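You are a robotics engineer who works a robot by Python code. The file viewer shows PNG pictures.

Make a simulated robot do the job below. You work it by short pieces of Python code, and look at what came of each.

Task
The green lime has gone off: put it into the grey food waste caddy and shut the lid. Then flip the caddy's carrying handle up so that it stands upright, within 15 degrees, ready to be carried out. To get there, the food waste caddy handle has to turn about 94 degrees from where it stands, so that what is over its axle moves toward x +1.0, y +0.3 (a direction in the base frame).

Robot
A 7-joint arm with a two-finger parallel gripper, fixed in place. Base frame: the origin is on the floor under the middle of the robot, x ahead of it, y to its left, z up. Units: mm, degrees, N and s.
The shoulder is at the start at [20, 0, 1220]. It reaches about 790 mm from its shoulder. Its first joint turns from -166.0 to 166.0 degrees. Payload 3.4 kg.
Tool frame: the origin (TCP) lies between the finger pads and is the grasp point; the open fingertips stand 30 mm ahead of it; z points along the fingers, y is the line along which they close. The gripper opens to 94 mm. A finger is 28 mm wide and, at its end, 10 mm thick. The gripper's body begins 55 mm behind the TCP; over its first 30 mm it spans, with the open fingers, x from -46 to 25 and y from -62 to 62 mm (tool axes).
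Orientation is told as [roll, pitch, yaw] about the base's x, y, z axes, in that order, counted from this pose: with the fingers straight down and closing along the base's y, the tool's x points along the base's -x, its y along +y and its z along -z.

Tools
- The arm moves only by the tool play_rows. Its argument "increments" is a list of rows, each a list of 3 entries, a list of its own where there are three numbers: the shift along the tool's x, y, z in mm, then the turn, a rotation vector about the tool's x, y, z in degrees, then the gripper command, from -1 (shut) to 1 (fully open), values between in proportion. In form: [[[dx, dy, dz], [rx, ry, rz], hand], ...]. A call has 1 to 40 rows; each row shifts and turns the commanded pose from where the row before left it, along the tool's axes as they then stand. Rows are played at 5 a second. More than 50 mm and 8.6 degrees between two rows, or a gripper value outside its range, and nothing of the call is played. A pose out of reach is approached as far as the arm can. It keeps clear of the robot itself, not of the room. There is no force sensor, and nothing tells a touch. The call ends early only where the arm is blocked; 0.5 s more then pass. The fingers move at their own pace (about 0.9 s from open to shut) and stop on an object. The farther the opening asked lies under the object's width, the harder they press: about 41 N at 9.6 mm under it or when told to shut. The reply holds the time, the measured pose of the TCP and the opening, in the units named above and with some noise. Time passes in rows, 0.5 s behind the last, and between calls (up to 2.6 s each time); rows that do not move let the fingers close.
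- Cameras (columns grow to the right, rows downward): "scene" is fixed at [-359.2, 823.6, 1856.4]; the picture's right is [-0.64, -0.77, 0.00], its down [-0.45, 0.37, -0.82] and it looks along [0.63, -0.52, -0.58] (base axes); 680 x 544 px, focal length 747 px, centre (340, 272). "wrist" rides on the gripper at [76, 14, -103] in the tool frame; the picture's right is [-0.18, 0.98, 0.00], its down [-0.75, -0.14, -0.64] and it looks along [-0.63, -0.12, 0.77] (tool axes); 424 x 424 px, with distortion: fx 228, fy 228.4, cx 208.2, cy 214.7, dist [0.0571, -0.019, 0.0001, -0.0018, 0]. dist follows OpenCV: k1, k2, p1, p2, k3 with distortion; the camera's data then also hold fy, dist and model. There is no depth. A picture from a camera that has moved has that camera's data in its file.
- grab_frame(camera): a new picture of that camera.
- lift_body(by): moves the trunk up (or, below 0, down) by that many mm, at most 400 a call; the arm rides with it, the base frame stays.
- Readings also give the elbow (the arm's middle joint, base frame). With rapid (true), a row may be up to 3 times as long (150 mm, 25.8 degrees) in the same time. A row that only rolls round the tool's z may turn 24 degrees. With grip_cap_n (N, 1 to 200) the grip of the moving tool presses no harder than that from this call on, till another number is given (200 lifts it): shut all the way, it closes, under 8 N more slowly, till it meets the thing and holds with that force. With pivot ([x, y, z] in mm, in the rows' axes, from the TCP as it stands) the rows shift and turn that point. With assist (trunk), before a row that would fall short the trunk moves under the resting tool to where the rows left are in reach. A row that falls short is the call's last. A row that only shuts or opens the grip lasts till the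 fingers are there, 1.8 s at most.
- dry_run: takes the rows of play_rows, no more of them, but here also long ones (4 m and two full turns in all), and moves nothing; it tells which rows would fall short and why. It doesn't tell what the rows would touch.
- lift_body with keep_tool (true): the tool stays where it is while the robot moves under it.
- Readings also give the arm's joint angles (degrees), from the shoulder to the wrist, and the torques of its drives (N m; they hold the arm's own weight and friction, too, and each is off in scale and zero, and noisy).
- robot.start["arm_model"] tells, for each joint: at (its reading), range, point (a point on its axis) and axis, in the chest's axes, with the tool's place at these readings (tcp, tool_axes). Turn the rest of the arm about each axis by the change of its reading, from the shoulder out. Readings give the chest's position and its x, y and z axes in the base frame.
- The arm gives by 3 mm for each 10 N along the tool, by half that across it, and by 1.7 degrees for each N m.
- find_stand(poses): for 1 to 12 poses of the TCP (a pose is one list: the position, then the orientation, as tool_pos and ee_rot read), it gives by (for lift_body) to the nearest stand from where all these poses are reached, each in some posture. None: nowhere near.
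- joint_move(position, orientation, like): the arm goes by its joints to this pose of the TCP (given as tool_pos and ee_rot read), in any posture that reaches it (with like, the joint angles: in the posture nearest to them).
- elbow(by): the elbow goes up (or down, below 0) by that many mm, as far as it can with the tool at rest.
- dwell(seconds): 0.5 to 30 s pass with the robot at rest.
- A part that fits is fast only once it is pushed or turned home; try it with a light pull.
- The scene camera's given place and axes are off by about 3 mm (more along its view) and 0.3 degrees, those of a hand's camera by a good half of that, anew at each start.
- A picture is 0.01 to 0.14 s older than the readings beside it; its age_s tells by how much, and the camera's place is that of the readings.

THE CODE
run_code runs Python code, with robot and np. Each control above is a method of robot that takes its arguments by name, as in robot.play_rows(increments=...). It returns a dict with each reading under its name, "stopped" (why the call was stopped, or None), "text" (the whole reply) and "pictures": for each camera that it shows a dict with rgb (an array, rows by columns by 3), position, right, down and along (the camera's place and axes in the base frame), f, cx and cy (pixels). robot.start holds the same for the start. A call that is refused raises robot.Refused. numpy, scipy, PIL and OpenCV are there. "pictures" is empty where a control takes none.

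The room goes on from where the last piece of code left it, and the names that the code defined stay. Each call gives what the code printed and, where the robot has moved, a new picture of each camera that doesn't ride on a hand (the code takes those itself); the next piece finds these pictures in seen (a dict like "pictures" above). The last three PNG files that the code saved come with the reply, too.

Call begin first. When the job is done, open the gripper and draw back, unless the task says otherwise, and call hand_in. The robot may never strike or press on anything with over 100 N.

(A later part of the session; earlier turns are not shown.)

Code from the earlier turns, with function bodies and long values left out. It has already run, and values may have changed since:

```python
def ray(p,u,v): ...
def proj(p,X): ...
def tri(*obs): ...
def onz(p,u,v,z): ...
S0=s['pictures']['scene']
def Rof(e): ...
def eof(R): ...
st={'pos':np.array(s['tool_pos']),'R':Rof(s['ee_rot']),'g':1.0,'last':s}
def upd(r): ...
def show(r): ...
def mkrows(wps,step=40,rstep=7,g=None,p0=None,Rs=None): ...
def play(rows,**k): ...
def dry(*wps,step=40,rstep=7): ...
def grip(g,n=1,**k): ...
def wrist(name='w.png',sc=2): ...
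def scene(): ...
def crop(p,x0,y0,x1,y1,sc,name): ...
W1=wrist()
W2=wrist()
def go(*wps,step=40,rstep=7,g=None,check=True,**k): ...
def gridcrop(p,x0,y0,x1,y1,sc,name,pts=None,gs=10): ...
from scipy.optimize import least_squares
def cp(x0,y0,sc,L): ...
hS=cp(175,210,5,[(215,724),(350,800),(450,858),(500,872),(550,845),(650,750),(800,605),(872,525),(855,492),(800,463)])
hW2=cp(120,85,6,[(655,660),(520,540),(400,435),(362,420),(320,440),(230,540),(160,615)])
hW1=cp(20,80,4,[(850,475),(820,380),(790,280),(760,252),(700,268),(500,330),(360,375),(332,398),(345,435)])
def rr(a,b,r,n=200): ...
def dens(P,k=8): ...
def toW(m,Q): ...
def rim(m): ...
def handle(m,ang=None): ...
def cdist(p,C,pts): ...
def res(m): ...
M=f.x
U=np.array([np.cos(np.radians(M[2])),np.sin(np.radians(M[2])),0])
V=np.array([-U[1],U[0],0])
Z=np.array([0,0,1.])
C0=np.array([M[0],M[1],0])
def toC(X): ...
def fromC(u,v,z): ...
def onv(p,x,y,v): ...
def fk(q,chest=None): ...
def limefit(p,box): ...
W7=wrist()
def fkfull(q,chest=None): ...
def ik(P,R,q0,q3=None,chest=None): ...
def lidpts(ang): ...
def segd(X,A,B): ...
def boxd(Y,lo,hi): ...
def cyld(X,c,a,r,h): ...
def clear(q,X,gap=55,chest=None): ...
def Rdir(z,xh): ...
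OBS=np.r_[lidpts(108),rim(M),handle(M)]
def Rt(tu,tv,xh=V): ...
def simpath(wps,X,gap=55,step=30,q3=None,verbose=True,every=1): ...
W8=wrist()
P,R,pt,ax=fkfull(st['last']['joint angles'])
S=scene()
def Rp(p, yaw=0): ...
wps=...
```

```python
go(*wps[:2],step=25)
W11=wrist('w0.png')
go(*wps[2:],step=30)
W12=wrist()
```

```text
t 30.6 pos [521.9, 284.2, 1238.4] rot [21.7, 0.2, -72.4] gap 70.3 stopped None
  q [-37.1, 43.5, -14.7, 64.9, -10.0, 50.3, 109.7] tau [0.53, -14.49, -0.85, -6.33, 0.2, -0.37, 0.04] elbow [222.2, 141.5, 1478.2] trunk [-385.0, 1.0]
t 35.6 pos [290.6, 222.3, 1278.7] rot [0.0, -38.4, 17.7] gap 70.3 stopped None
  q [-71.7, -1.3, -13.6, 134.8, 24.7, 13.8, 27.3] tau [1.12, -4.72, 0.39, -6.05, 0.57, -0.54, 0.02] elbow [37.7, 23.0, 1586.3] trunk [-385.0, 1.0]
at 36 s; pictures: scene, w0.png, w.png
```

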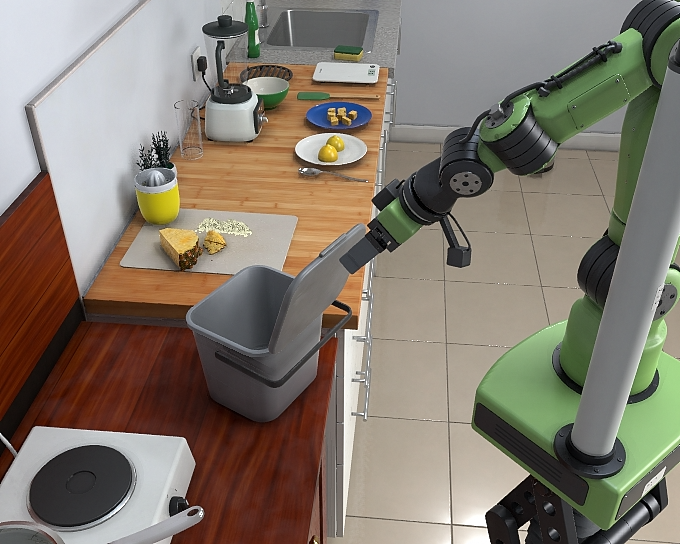

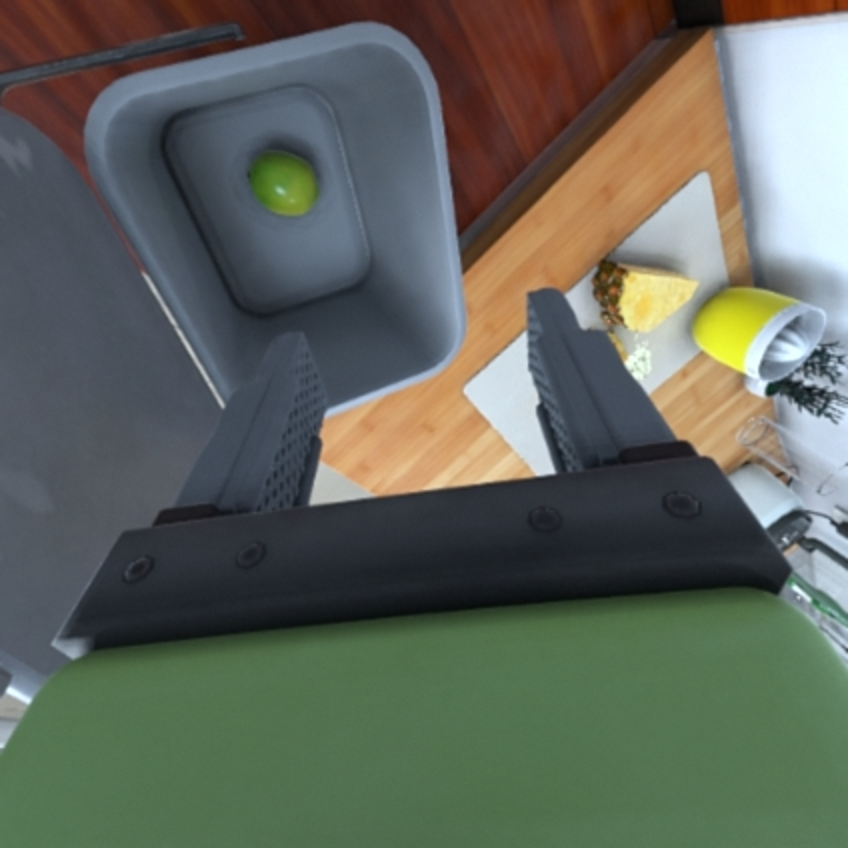

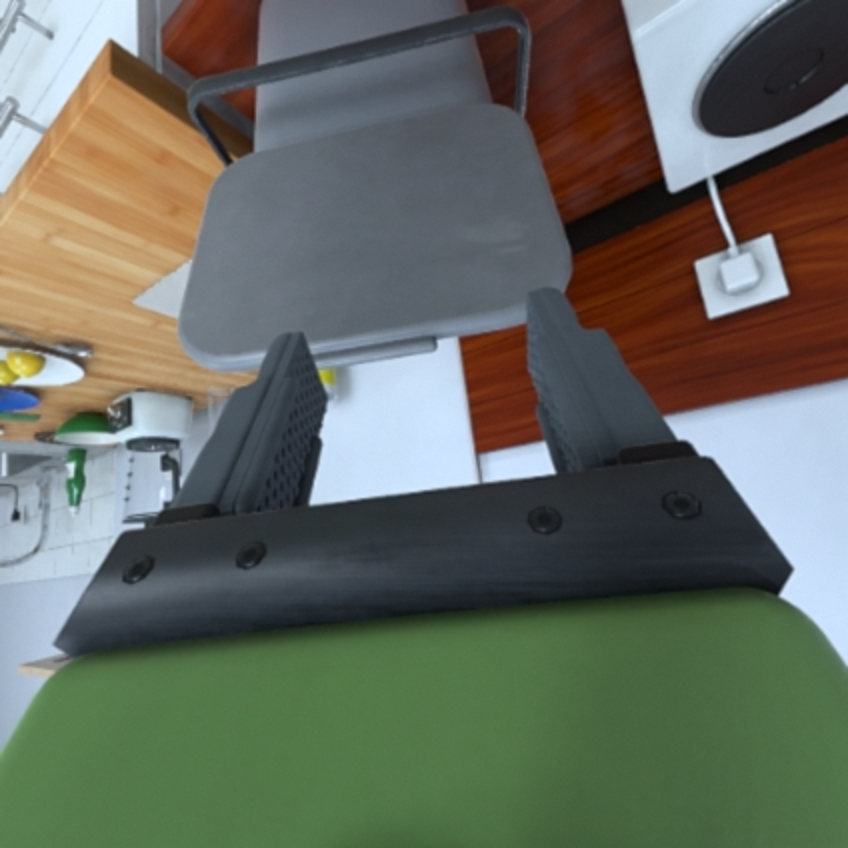

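```python
gridcrop(W12,70,0,310,200,5,'a.png',[(handle(M),'cyan'),(lidpts(108),'yellow')])
print('tab end',toC(tri((W12,436/2,345/2),(S0,320.5,254.5))[0]),tri((W12,436/2,345/2),(S0,320.5,254.5))[1])
HU,HZ=-98,1043
def lidpose(ang,pitch,r=160,off=12+16,v=0):
    a=np.radians(ang);R=Rp(pitch)
    T=fromC(HU+r*np.cos(a)-off*np.sin(a),v,HZ+r*np.sin(a)+off*np.cos(a))
    return (T-R[:,2]*17,R)
wl=[lidpose(118,48)]+[lidpose(a,np.interp(a,[0,60,108],[62,50,46])) for a in range(108,-1,-9)]
for w in wl: print(toC(w[0]).round(0))
dry(*wl,step=30)
```

```text
tab end [-157.29833573   31.2058818  1225.6       ] [np.float64(2.3), np.float64(2.3)]
[-209.    0. 1184.]
[-186.    0. 1199.]
[-162.   -0. 1209.]
[-137.   -0. 1216.]
[-112.   -0. 1218.]
[ -86.    0. 1217.]
[ -61.   -0. 1211.]
[ -37.   -0. 1202.]
[ -15.    0. 1190.]
[   5.   -0. 1174.]
[  22.   -0. 1155.]
[  37.   -0. 1134.]
[  47.   -0. 1110.]
[  54.    0. 1086.]
every row is in reach
at 36 s; pictures: scene, a.png
```

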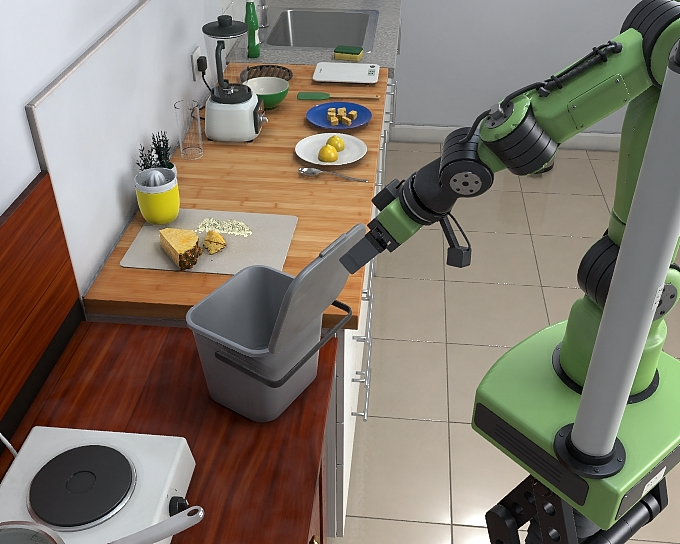

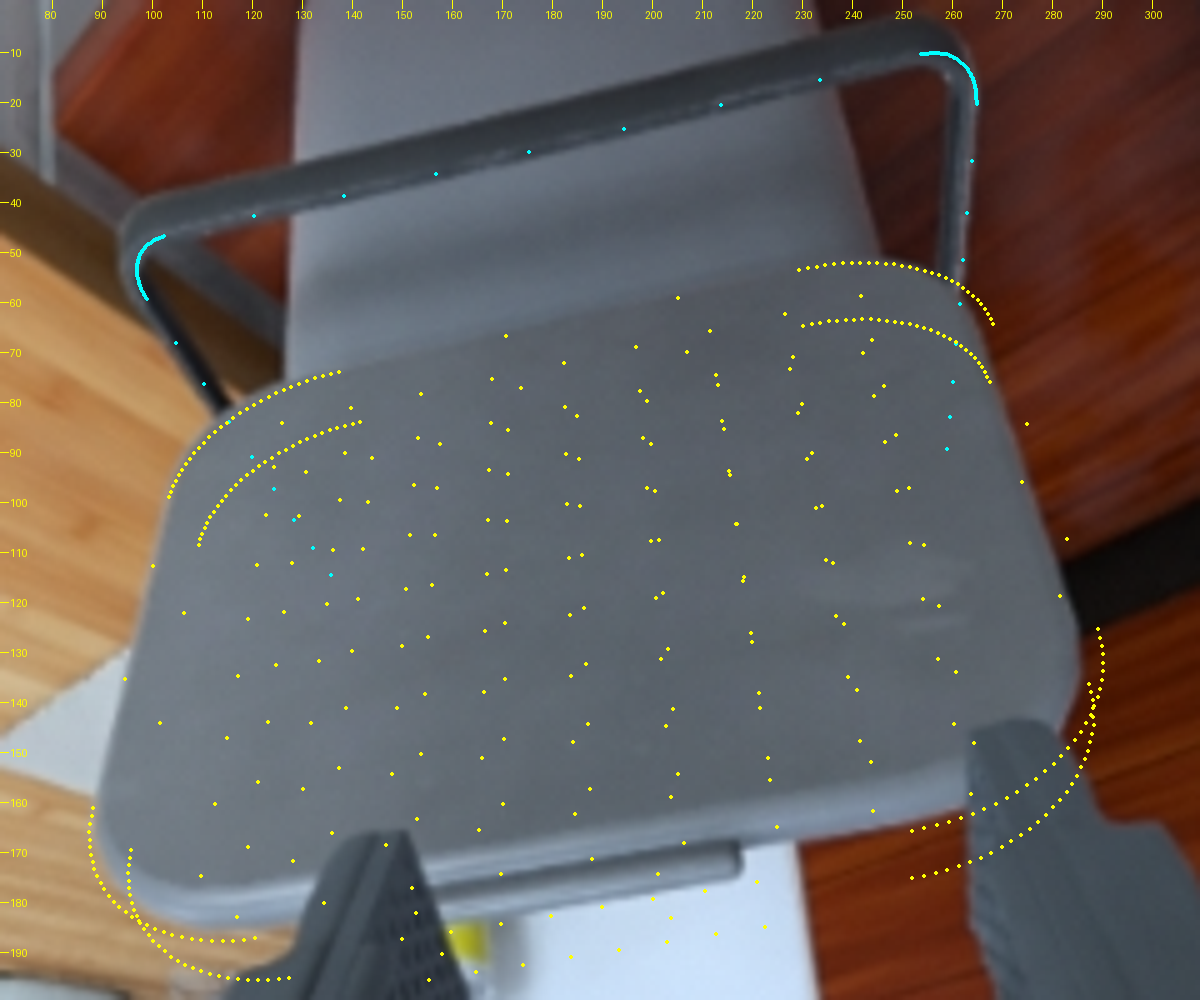

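```python
grip(-1,1)
def lp(a,**k): return lidpose(a,np.interp(a,[0,60,108],[62,48,42]),r=150,**k)
go(lidpose(122,44,r=150),step=25)
go(*[lp(a) for a in np.arange(116,93,-3)],step=12)
W13=wrist();S=scene();gridcrop(S,175,130,475,430,3,'b.png')
```

```text
t 39.6 pos [291.5, 223.5, 1279.5] rot [-0.1, -38.3, 17.9] gap 0.0 stopped None
  q [-71.7, -1.2, -13.4, 134.6, 24.9, 14.1, 27.2] tau [1.19, -5.54, 0.29, -5.4, 0.57, -0.53, -0.01] elbow [32.6, 22.7, 1586.3] trunk [-385.0, 1.0]
t 41.1 pos [331.1, 205.9, 1170.8] rot [0.1, -45.2, 17.1] gap 0.0 stopped None
  q [-83.6, 26.8, -48.2, 146.6, 0.5, -26.7, 29.1] tau [0.83, -7.49, -1.78, -3.02, 0.73, -0.57, 0.01] elbow [60.4, 160.2, 1542.9] trunk [-385.0, 1.0]
t 43.4 pos [395.5, 224.5, 1204.1] rot [-0.1, -46.6, 17.7] gap 0.0 stopped None
  q [-76.7, 27.0, -50.1, 132.3, -5.6, -15.8, 21.5] tau [1.02, -7.73, -2.11, -4.61, 0.61, -0.73, 0.1] elbow [85.3, 154.3, 1540.9] trunk [-385.0, 1.0]
at 43 s; pictures: scene, w.png, b.png
```

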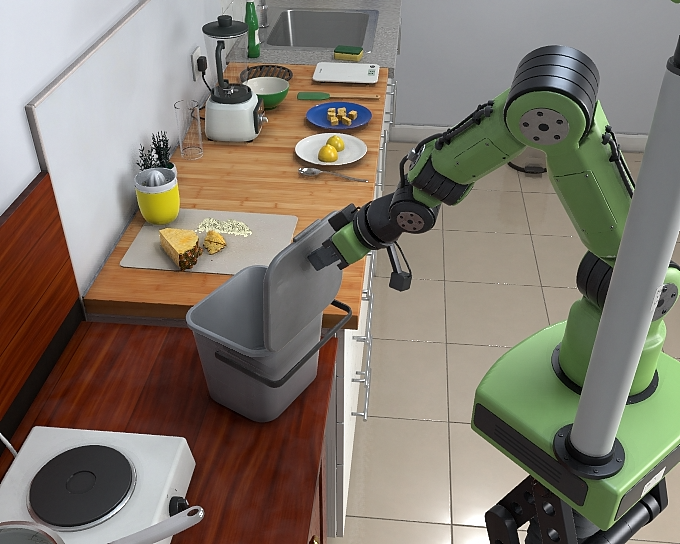

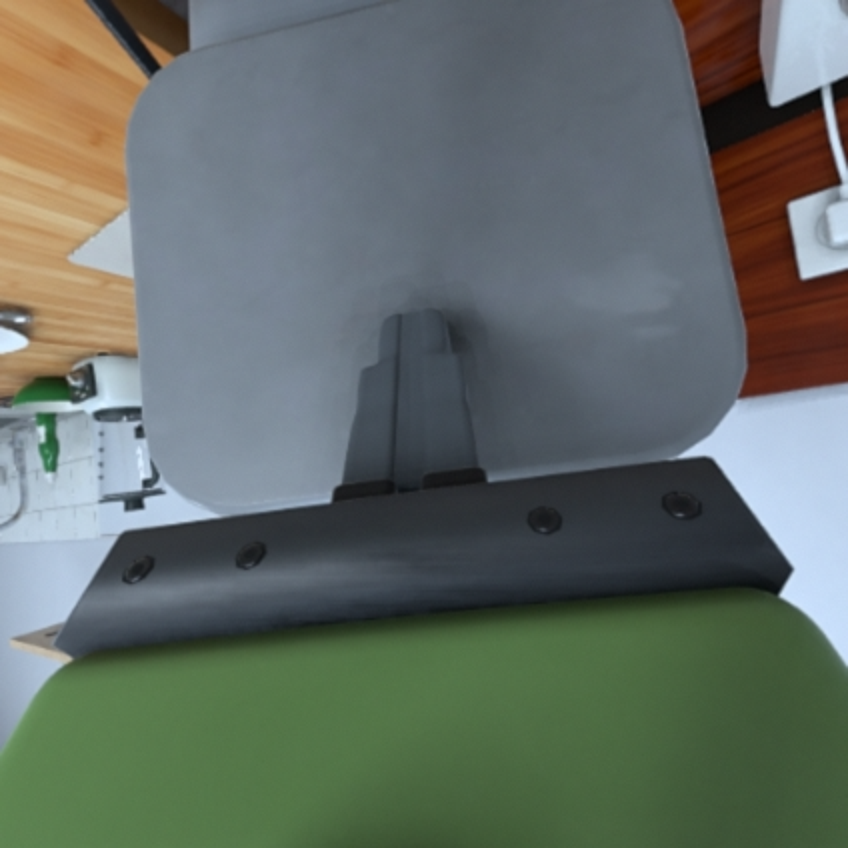

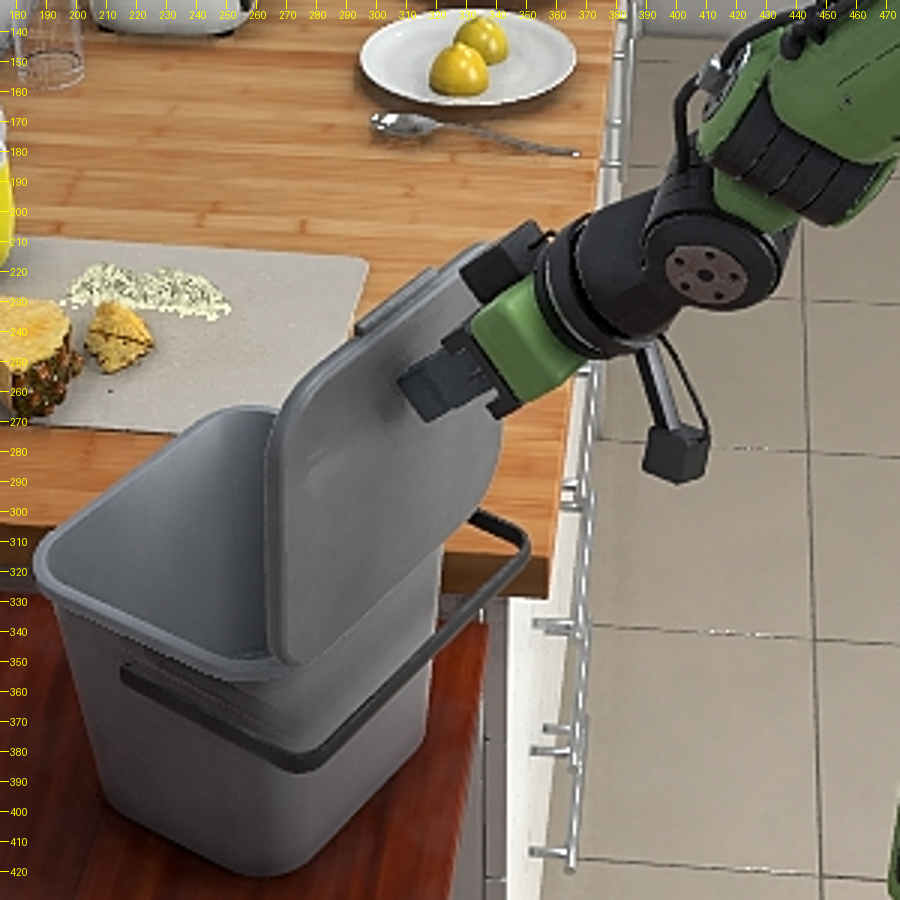

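```python
go(*[lp(a) for a in np.arange(92,64,-3)],step=12)
W14=wrist();S=scene();gridcrop(S,175,130,475,430,3,'b.png')
```

```text
t 45.9 pos [468.8, 247.8, 1202.8] rot [0.0, -42.8, 17.4] gap 0.0 stopped None
  q [-64.1, 35.6, -46.5, 111.7, -14.3, -2.2, 21.1] tau [1.21, -10.73, -3.28, -4.9, 0.47, -0.54, -0.01] elbow [135.5, 174.5, 1511.8] trunk [-385.0, 1.0]
at 46 s; pictures: scene, w.png, b.png
```

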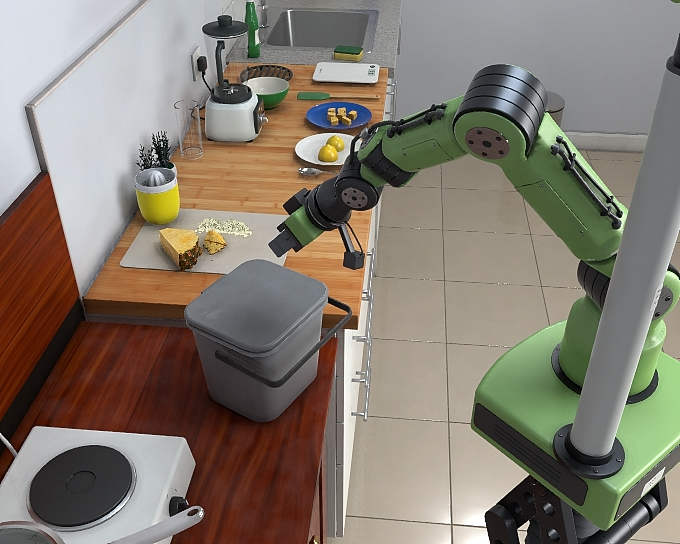

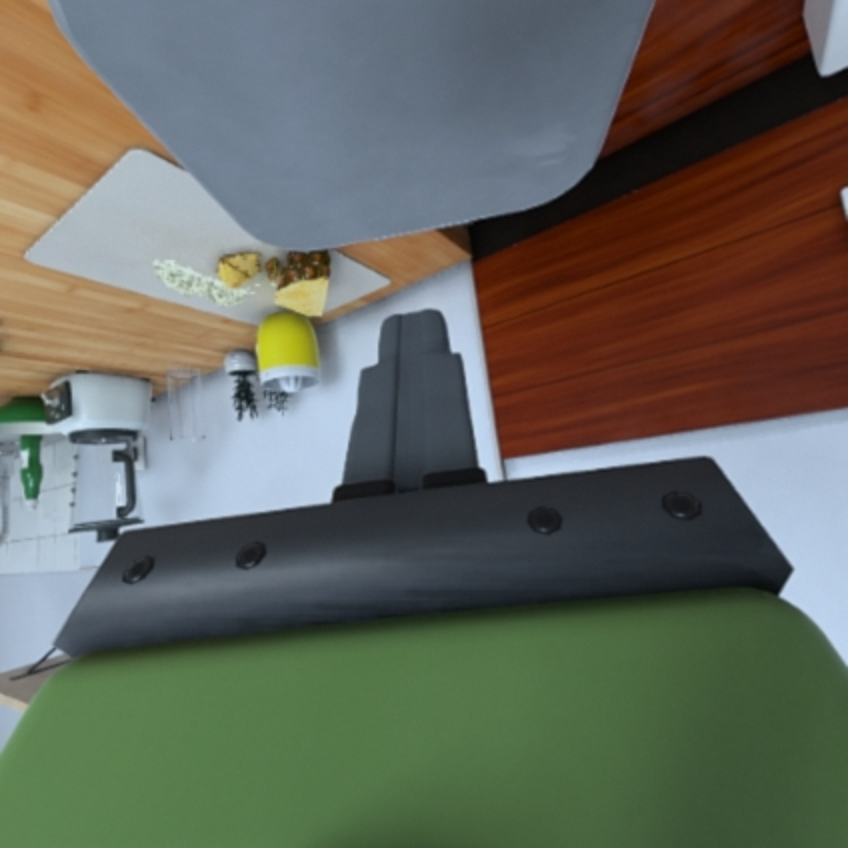

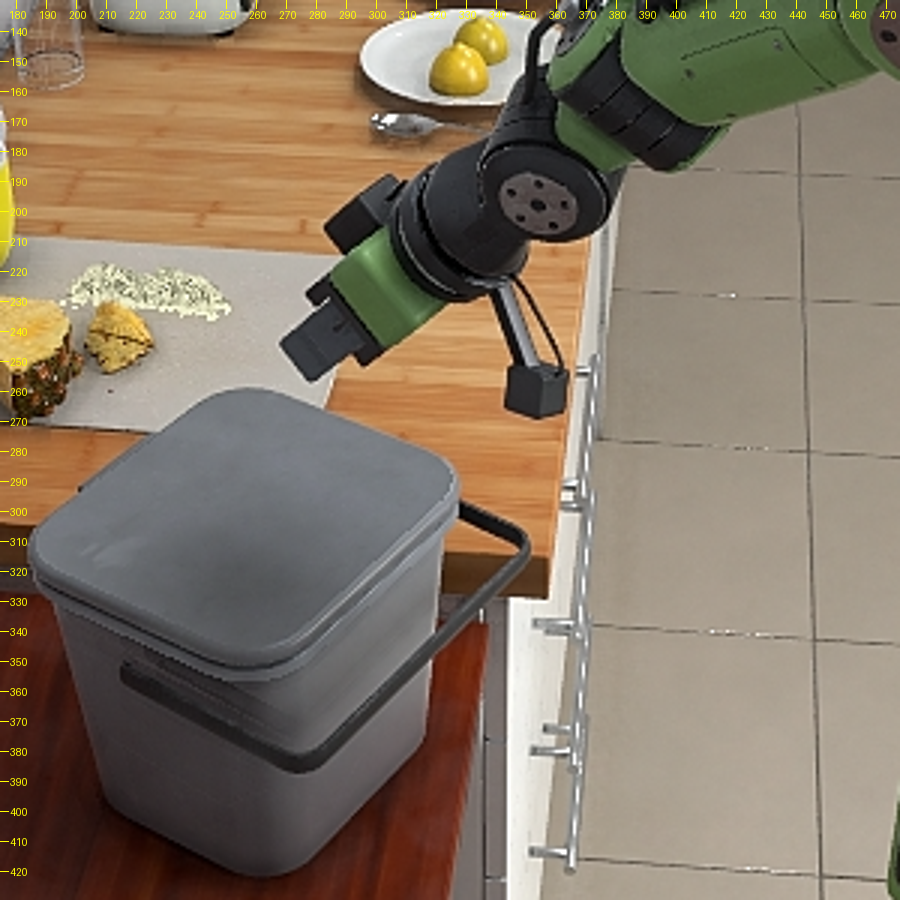

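```python
def Rh(p): return Rdir(U*np.cos(np.radians(p))-Z*np.sin(np.radians(p)),V)
AU,AZ,HL=0,1014,129
def hpose(ang,pitch,ahead=19,v=0,side=0):
    a=np.radians(ang);R=Rh(pitch)
    B=fromC(AU-HL*np.cos(a),v,AZ+HL*np.sin(a))
    return (B-R[:,2]*ahead+R[:,1]*side,R)
print(Rh(15).round(2),U,V)
OB2=np.r_[lidpts(0),rim(M),handle(M)]
pre=hpose(-4,15,ahead=75)
wps=[(fromC(-170,20,1190),Rdir(U*.77-Z*.64,V*.8-U*.4-Z*.4)),(fromC(-205,10,1110),Rh(28)),pre]
simpath(wps,OB2,gap=30,every=2);dry(*wps,step=30)
print(robot.find_stand(poses=[[*map(float,w[0]),*map(float,eof(w[1]))] for w in [pre,hpose(-4,15),hpose(45,45),hpose(90,78)]])['text'])
```

```text
[[-0.3   0.25  0.92]
 [ 0.95  0.08  0.29]
 [ 0.    0.97 -0.26]] [0.95362939 0.30098336 0.        ] [-0.30098336  0.95362939  0.        ]
0 [ -85.    3. 1201.] [-66.  35. -46. 115. -12.  -5.  28.] 0.0 fing 113
2 [-109.    8. 1198.] [-69.  32. -45. 122.  -9. -11.  42.] 0.0 fing 105
4 [-133.   13. 1195.] [-74.  30. -45. 129.  -5. -17.  58.] 0.0 fing 103
6 [-158.   18. 1192.] [-79.  30. -46. 135.  -0. -22.  76.] 0.0 fing 110
8 [-176.   18. 1177.] [-83.  33. -47. 141.   3. -32.  95.] 0.0 fing 108
10 [-188.   15. 1150.] [-86.  44. -49. 146.   3. -46. 116.] 0.0 fing 97
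12 [-199.   12. 1123.] [-94.  62. -57. 147.  -0. -53. 143.] 7.4 fing 87
14 [-204.    7. 1081.] [-109.  106.  -80.  147.  -28.  -59.  172.] 5.8 fing 64
16 [-201.    0. 1024.] [-107.  118.  -82.  146.  -39.  -65.  172.] 40.6 fing 50
would fall short: row 12, 13, 14, 15, 16, 17 (row 12: joint 4 at its end (1 is at the shoulder); short by 8.0 mm and 3.0 degrees; the last pose is in reach with the trunk moved by -350.0 mm; with assist the robot looks for a place from which the rows are in reach)
by: None
at 46 s; pictures: scene
```

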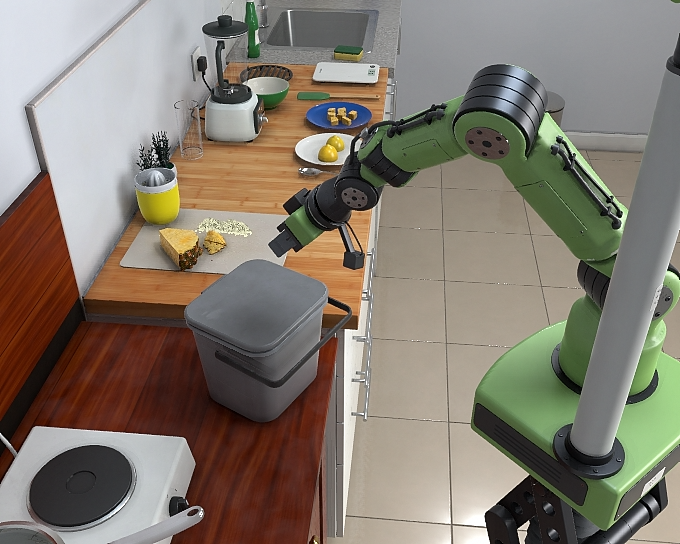

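```python
def Rh(p,sl=0,side=1):
    z=U*np.cos(np.radians(p))-Z*np.sin(np.radians(p))
    z2=z*np.cos(np.radians(sl))-V*np.sin(np.radians(sl))
    return Rdir(z2,V*side)
def hpose(ang,pitch,sl=0,ahead=19,v=0,side=1):
    a=np.radians(ang);R=Rh(pitch,sl,side)
    B=fromC(AU-HL*np.cos(a),v,AZ+HL*np.sin(a))
    return (B-R[:,2]*ahead,R)
for side in (1,-1):
  for p in (15,25,35):
    for sl in (0,20,35):
      for v in (0,40):
        out=[]
        for ah in (60,19):
            w=hpose(-4,p,sl,ah,v,side)
            q,e=ik(*w,np.array([-70,50,-30,130,0,-40,30+90*side]),q3=-25)
            out.append(f"{q.round(0).astype(int)} e={e:.0f}")
        print(side,p,sl,v,*out)
```

```text
1 15 0 0 [-105  118  -83  143  -39  -65  172] e=42 [ -48   84  -25  127  -76 -108   47] e=0
1 15 0 40 [-110  118  -87  140  -42  -57  172] e=46 [-52  77  13 119  84 -48 172] e=37
1 15 20 0 [-65  79  12 111  84 -13 172] e=38 [-60  82  10 108  84 -21 172] e=26
1 15 20 40 [-71  81  10 106  84  -9 172] e=26 [-65  83   9 102  84 -18 172] e=15
1 15 35 0 [-72  84   7  98  84   2 172] e=7 [-68  86   3  96  81  -4 172] e=2
1 15 35 40 [-84  85  -8  93  69  13 172] e=1 [-81  87 -14  92  64  10 172] e=1
1 25 0 0 [-105  118  -84  141  -40  -62  172] e=11 [-60  73 -11 129  56 -57 172] e=19
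1 25 0 40 [-110  118  -89  138  -45  -53  172] e=16 [-56  73   6 125  73 -50 172] e=13
1 25 20 0 [-59  73  18 121  84 -19 172] e=15 [-60  76   6 116  74 -24 172] e=5
1 25 20 40 [-69  73  10 115  76 -13 172] e=6 [-75  76  -8 112  59 -15 172] e=2
1 25 35 0 [-84  77 -16 107  53   8 172] e=1 [-82  82 -24 105  46   5 172] e=0
1 25 35 40 [-92  80 -25 100  44  17 171] e=0 [-86  83 -25  97  45  13 169] e=0
1 35 0 0 [-73  68 -25 140  36 -58 169] e=0 [-67  70 -25 131  27 -56 157] e=0
1 35 0 40 [-79  66 -25 136  33 -49 168] e=0 [-73  69 -25 127  28 -47 159] e=0
1 35 20 0 [-84  68 -25 126  35 -17 168] e=0 [-78  72 -25 119  34 -20 164] e=0
1 35 20 40 [-88  68 -25 119  35  -9 166] e=0 [-82  72 -25 114  34 -11 163] e=0
1 35 35 0 [-86  72 -25 109  38  10 163] e=0 [-80  76 -25 105  38   6 161] e=0
1 35 35 40 [-89  74 -25 101  39  18 160] e=0 [-83  77 -25  98  38  14 159] e=0
-1 15 0 0 [-88 105 -25 137  83 -41  63] e=0 [-79 101 -25 127  81 -45  47] e=0
-1 15 0 40 [-94  98 -25 132  70 -37  46] e=0 [-85  96 -25 123  69 -40  33] e=0
-1 15 20 0 [-94  89 -25 122  52 -13  20] e=0 [-86  90 -25 116  54 -17  15] e=0
-1 15 20 40 [-97  87 -25 116  50  -6  14] e=0 [-89  88 -25 110  52 -10   9] e=0
-1 15 35 0 [-93  87 -25 105  49  12   5] e=0 [-86  89 -25 102  51   7   3] e=0
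-1 15 35 40 [-94  87 -25  97  51  19  -1] e=0 [-88  89 -25  94  52  14  -3] e=0
-1 25 0 0 [-82  93 -25 142  77 -54  48] e=0 [-76  88 -25 131  64 -55  24] e=0
-1 25 0 40 [-88  84 -25 136  59 -47  26] e=0 [-81  83 -25 127  53 -48  12] e=0
-1 25 20 0 [-90  78 -25 125  45 -18   6] e=0 [-82  81 -25 119  45 -21   1] e=0
-1 25 20 40 [-93  77 -25 119  43 -10   1] e=0 [-86  80 -25 113  43 -13  -3] e=0
-1 25 35 0 [-90  79 -25 108  44   9  -5] e=0 [-83  82 -25 105  44   5  -7] e=0
-1 25 35 40 [-92  80 -25 100  44  17  -9] e=0 [-86  83 -25  97  45  13 -11] e=0
-1 35 0 0 [-73  68 -25 140  36 -58 -11] e=0 [-67  70 -25 131  27 -56 -23] e=0
-1 35 0 40 [-79  66 -25 136  33 -49 -12] e=0 [-73  69 -25 127  28 -47 -21] e=0
-1 35 20 0 [-84  68 -25 126  35 -17 -12] e=0 [-78  72 -25 119  34 -20 -16] e=0
-1 35 20 40 [-88  68 -25 119  35  -9 -14] e=0 [-82  72 -25 114  34 -12 -17] e=0
-1 35 35 0 [-86  72 -25 109  38  10 -17] e=0 [-80  76 -25 105  38   6 -19] e=0
-1 35 35 40 [-89  74 -25 101  39  18 -20] e=0 [-83  77 -25  98  38  14 -21] e=0
at 46 s; pictures: none, as the robot has not moved
```

```python
pre=hpose(-4,25,18,ahead=85,v=15,side=-1);pre=(pre[0]+[0,0,25],pre[1])
wps=[(fromC(-150,30,1190),Rdir(U*.72-Z*.66-V*.15,-V*.8-U*.4-Z*.4)),(fromC(-195,45,1125),Rh(32,18,-1)),pre]
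simpath(wps,OB2,gap=94,every=2);r=dry(*wps,step=30)
if 'every row' in r['text']:
    go(*wps,step=30,g=1.0)
    W15=wrist()
```

```text
0 [ -82.    4. 1201.] [-67.  36. -47. 113. -12.  -2.  16.] 0.0 fing 110
2 [-102.   11. 1198.] [-74.  36. -49. 117.  -7.  -4.   6.] 0.0 fing 95
4 [-121.   19. 1195.] [-80.  36. -51. 121.  -2.  -5.  -3.] 0.0 fing 88
6 [-140.   26. 1192.] [-86.  36. -51. 125.   3.  -7. -12.] 0.0 fing 91
8 [-158.   32. 1179.] [-91.  40. -51. 128.   8.  -9. -17.] 0.0 fing 89
10 [-173.   37. 1158.] [-96.  47. -50. 131.  13. -11. -18.] 0.0 fing 86
12 [-188.   42. 1136.] [-101.   55.  -49.  132.   18.  -12.  -17.] 0.0 fing 86
14 [-197.   44. 1105.] [-104.   66.  -46.  133.   21.  -15.  -10.] 0.0 fing 75
16 [-202.   41. 1064.] [-106.   78.  -43.  131.   25.  -16.    5.] 0.0 fing 58
every row is in reach
t 50.3 pos [333.9, 247.0, 1065.3] rot [-66.1, 7.6, 91.0] gap 94.1 stopped None
  q [-93.6, 70.2, -23.8, 132.1, 46.5, -16.9, 5.5] tau [0.52, -11.1, -4.28, 1.3, 1.91, 0.23, -0.03] elbow [13.0, 313.9, 1343.4] trunk [-385.0, 1.0]
at 50 s; pictures: scene, w.png
```

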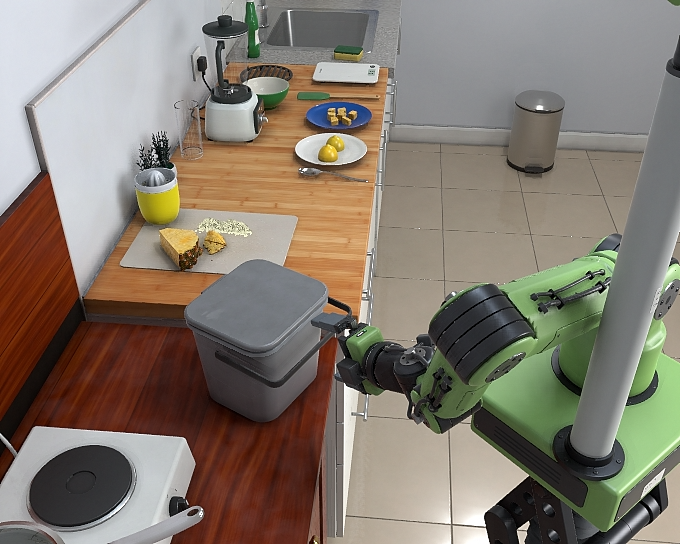

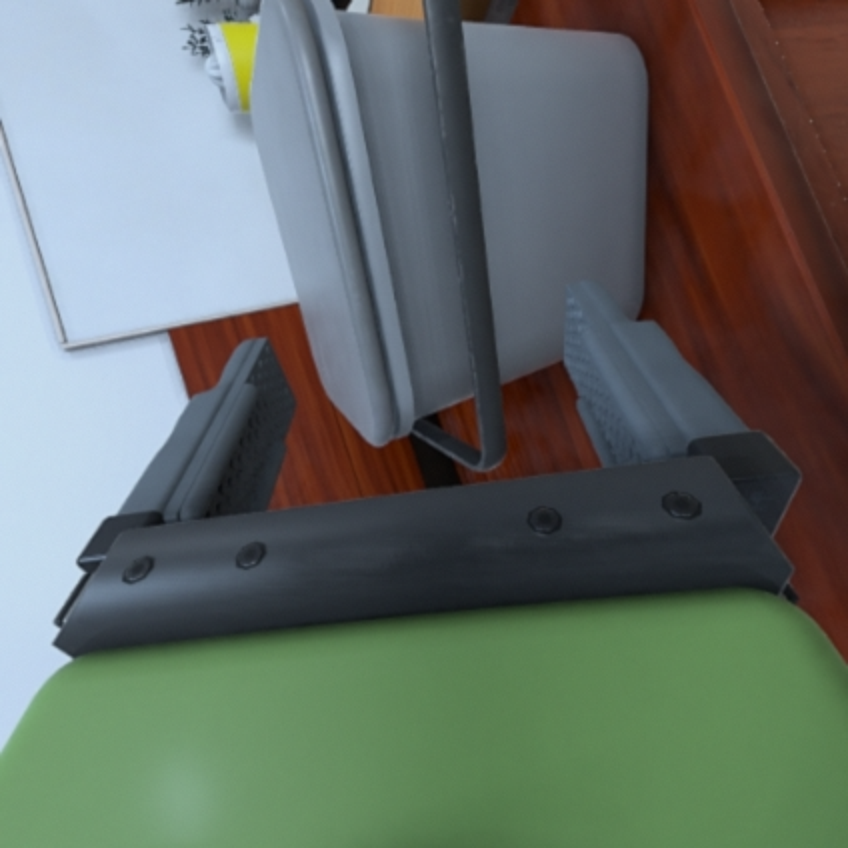

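```python
hW15=cp(0,0,2,[(441,10),(456,130),(473,260),(486,370),(492,440),(484,462),(455,449),(420,428)])
hW12=cp(70,0,5,[(215,400),(165,315),(135,255),(160,213),(300,182),(500,135),(700,85),(900,37),(945,35),(963,100),(955,250)])
hW7=cp(0,0,2,[(150,394),(100,376),(89,366),(110,351),(200,311),(280,274),(312,261),(340,276),(362,298)])
hW8=cp(0,0,4,[(20,165),(200,122),(440,72)])
hW11=cp(0,0,2,[(10,80),(120,54),(225,31)])
data=[(W15,hW15,1),(W12,hW12,1),(W7,hW7,1),(W8,hW8,1),(W11,hW11,1),(W2,hW2,1),(W1,hW1,1),(S0,hS,.3)]
def m2(x): m=M.copy();m[[0,1,2,7,8,9,10,11]]=x;return m
def res2(x):
    H=handle(m2(x));c=m2(x)
    return np.r_[np.concatenate([np.array(cdist(p,H,q))*w for p,q,w in data]),(x[7]+4)*2,((np.array([x[0],x[1],0])-C0)@U)*0.5]
f2=least_squares(res2,M[[0,1,2,7,8,9,10,11]],loss='soft_l1');M2=m2(f2.x);print(f2.x.round(1),f2.fun.round(1))
H=toC(handle(M2));print(H[0],H[len(H)//2],H[-1])
print('arm end',toC(tri((W8,472/4,70/4),(W11,241/2,30/2),(W2,120+663/6,85+667/6),(W1,20+853/4,80+487/4),(S0,175+203/5,210+722/5))[0]))
gridcrop(W15,110,0,340,250,5,'a.png',[(handle(M2),'cyan'),(rim(M),'red'),(rim(M)+[0,0,12],'yellow')])
```

```text
[ 538.   269.3   17.7 1013.4  115.3  129.5   11.9   -3.8] [-3.5 -2.9 -1.9 -1.9 -3.1 -1.2  0.6  0.5  1.3  0.2 -0.4  2.4  2.1  1.9
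  2.   1.3  0.6 -0.7 -0.1 -2.6 -1.4 -1.9  0.6  0.1  0.1  0.8  1.7  1.9
 -0.1  0.8  0.2 -1.5 -0.5 -0.6  1.8  1.7  1.4 -0.2 -0.9 -1.4 -1.4 -0.5
 -0.5 -0.2 -0.3  0.3  0.7  0.4 -0.4  1.3 -0.3 -0.   0.2 -0.4 -1.  -0.8
 -0.6 -0.9  0.4  0.6  0.4  0. ]
[-3.04313115e-01  1.15046847e+02  1.01344482e+03] [-1.29121277e+02 -6.67182428e-01  1.00489711e+03] [ 4.52356120e-01 -1.15533280e+02  1.01344482e+03]
arm end [   3.45272438  114.58901363 1011.4       ]
at 50 s; pictures: a.png
```

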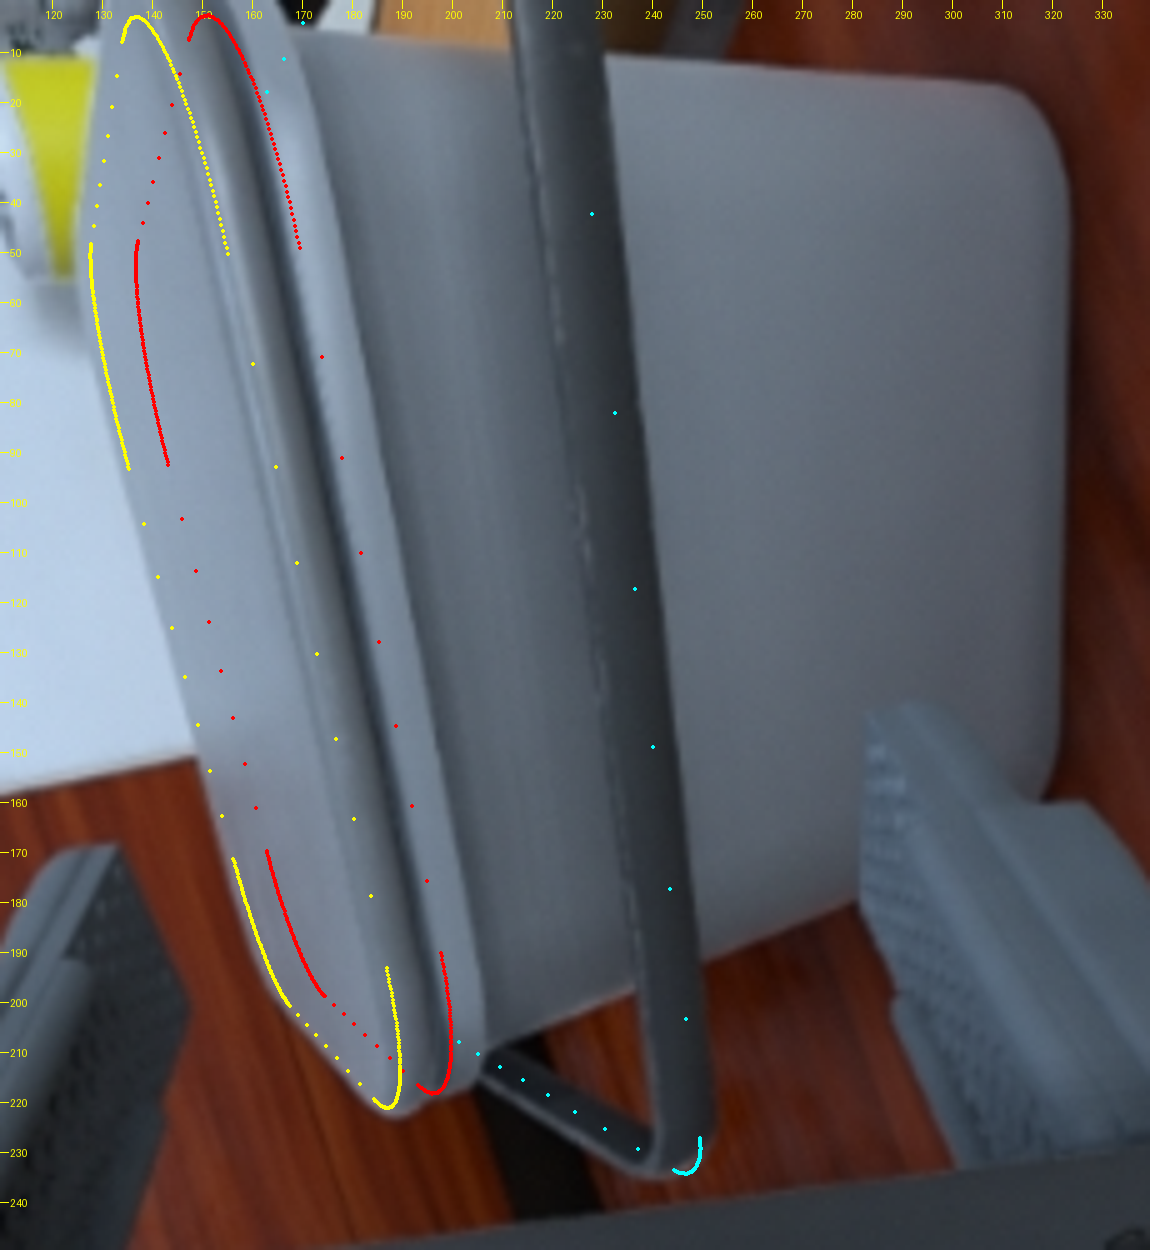

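```python
AU,AZ,HL=-0.5,1013.5,129.5
def hp(ang,pitch,sl,yb,zb,v=10):
    a=np.radians(ang);R=Rh(pitch,sl,-1)
    B=fromC(AU-HL*np.cos(a),v,AZ+HL*np.sin(a))
    return (B-R[:,2]*zb-R[:,1]*yb,R)
print(Rh(22,18,-1).round(2))
w1=hp(-3.8,24,18,33,55);w2=hp(-3.8,23,16,33,17)
def tips(P,R,gap):
    return toC([P+R@np.array([x,s_*gap/2,30]) for s_ in (1,-1) for x in (-14,14)]).round(0)
print(tips(*w1,94),tips(*w2,94))
go(w1,step=15)
W16=wrist('w0.png')
gridcrop(W16,110,0,340,260,4,'a.png',[(handle(M2),'cyan'),(rim(M),'red'),(rim(M)+[0,0,12],'yellow')])
print(tips(st['pos'],st['R'],94))
```

```text
[[ 0.01 -0.36  0.93]
 [-0.99 -0.11 -0.03]
 [ 0.12 -0.93 -0.36]]
[[-153.   31. 1000.]
 [-161.    4. 1004.]
 [-115.   31. 1086.]
 [-123.    4. 1089.]] [[-120.   20.  986.]
 [-127.   -7.  989.]
 [ -83.   20. 1072.]
 [ -91.   -7. 1075.]]
t 51.2 pos [372.9, 245.4, 1055.5] rot [-66.7, 7.1, 91.5] gap 94.1 stopped None
  q [-87.3, 72.8, -25.8, 127.0, 45.5, -21.5, 1.6] tau [0.4, -11.24, -4.4, 0.96, 1.99, 0.17, 0.04] elbow [51.7, 314.8, 1331.6] trunk [-385.0, 1.0]
[[-154.   31.  999.]
 [-162.    4. 1003.]
 [-115.   31. 1085.]
 [-123.    4. 1088.]]
at 51 s; pictures: scene, w0.png, a.png
```

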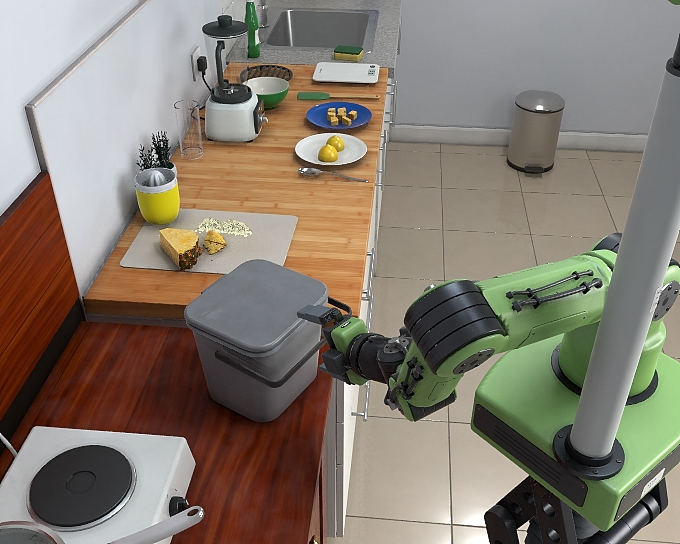

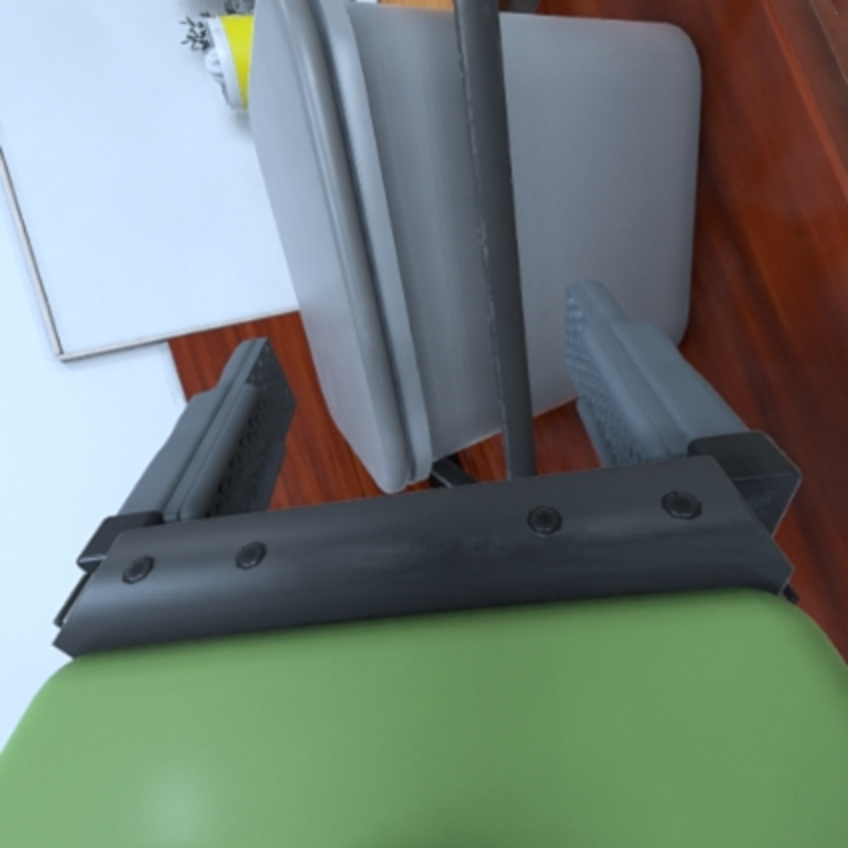

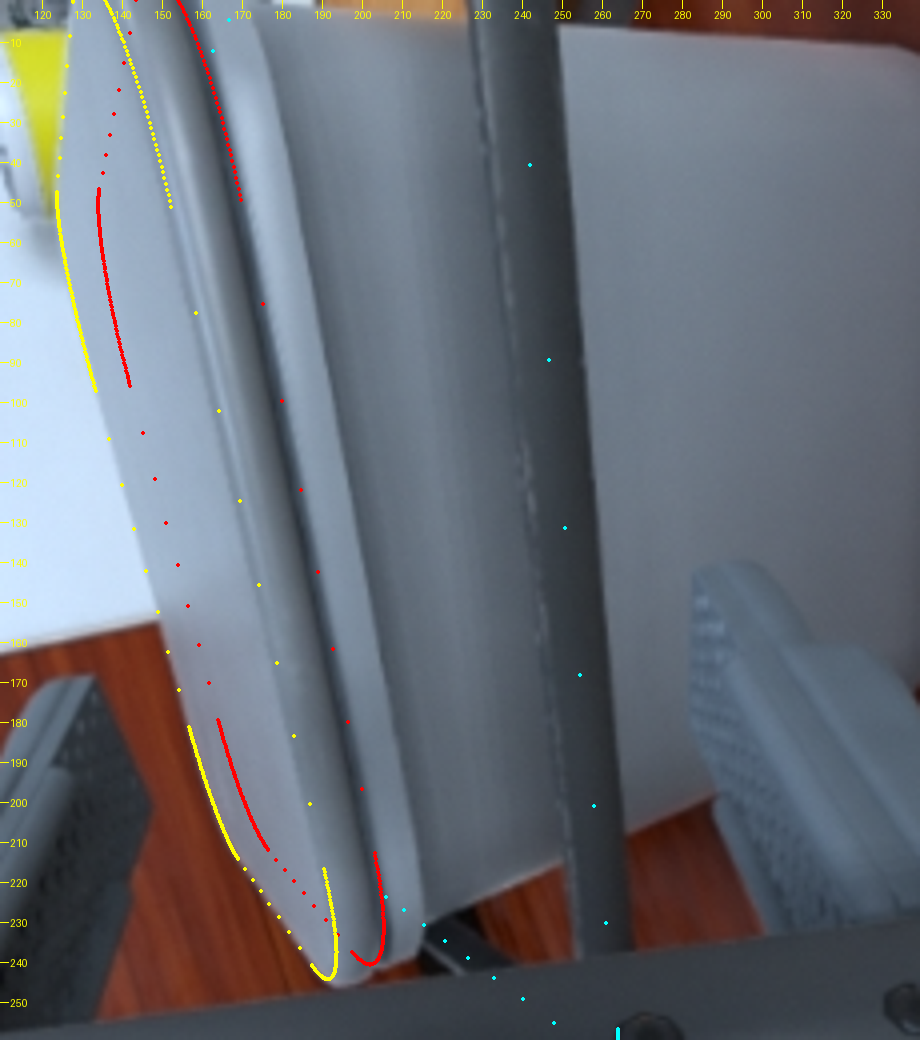

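```python
w2=hp(-3.8,22,15,33,12)
print(tips(*w2,94))
go(w2,step=8)
W17=wrist('w0.png')
go(hp(-3.8,22,15,39.6,12),hp(0,21,14,39.6,13),hp(4,21,13,39.6,13.5),hp(8,21,12,39.8,14),step=5)
W18=wrist();print(tips(st['pos'],st['R'],94))
S=scene();gridcrop(S,175,200,425,430,4,'b.png',[(handle(M2,8),'cyan')])
```

```text
[[-115.   19.  984.]
 [-122.   -8.  987.]
 [ -80.   19. 1071.]
 [ -87.   -8. 1074.]]
t 52.9 pos [410.9, 244.1, 1041.8] rot [-68.8, 5.6, 93.2] gap 94.1 stopped None
  q [-81.9, 78.2, -28.0, 121.8, 45.9, -27.9, 2.1] tau [0.72, -11.27, -4.69, 0.65, 2.05, 0.14, 0.07] elbow [81.9, 317.4, 1299.6] trunk [-385.0, 1.0]
t 55.0 pos [414.0, 242.9, 1070.4] rot [-69.4, 4.2, 96.4] gap 94.1 stopped None
  q [-81.5, 73.6, -29.9, 126.9, 46.0, -34.4, 1.1] tau [0.21, -11.65, -4.71, 0.63, 2.04, 0.22, -0.04] elbow [82.9, 309.0, 1326.7] trunk [-385.0, 1.0]
[[-113.   19. 1015.]
 [-118.   -8. 1017.]
 [ -79.   19. 1103.]
 [ -85.   -8. 1105.]]
at 55 s; pictures: scene, w0.png, w.png, b.png
```

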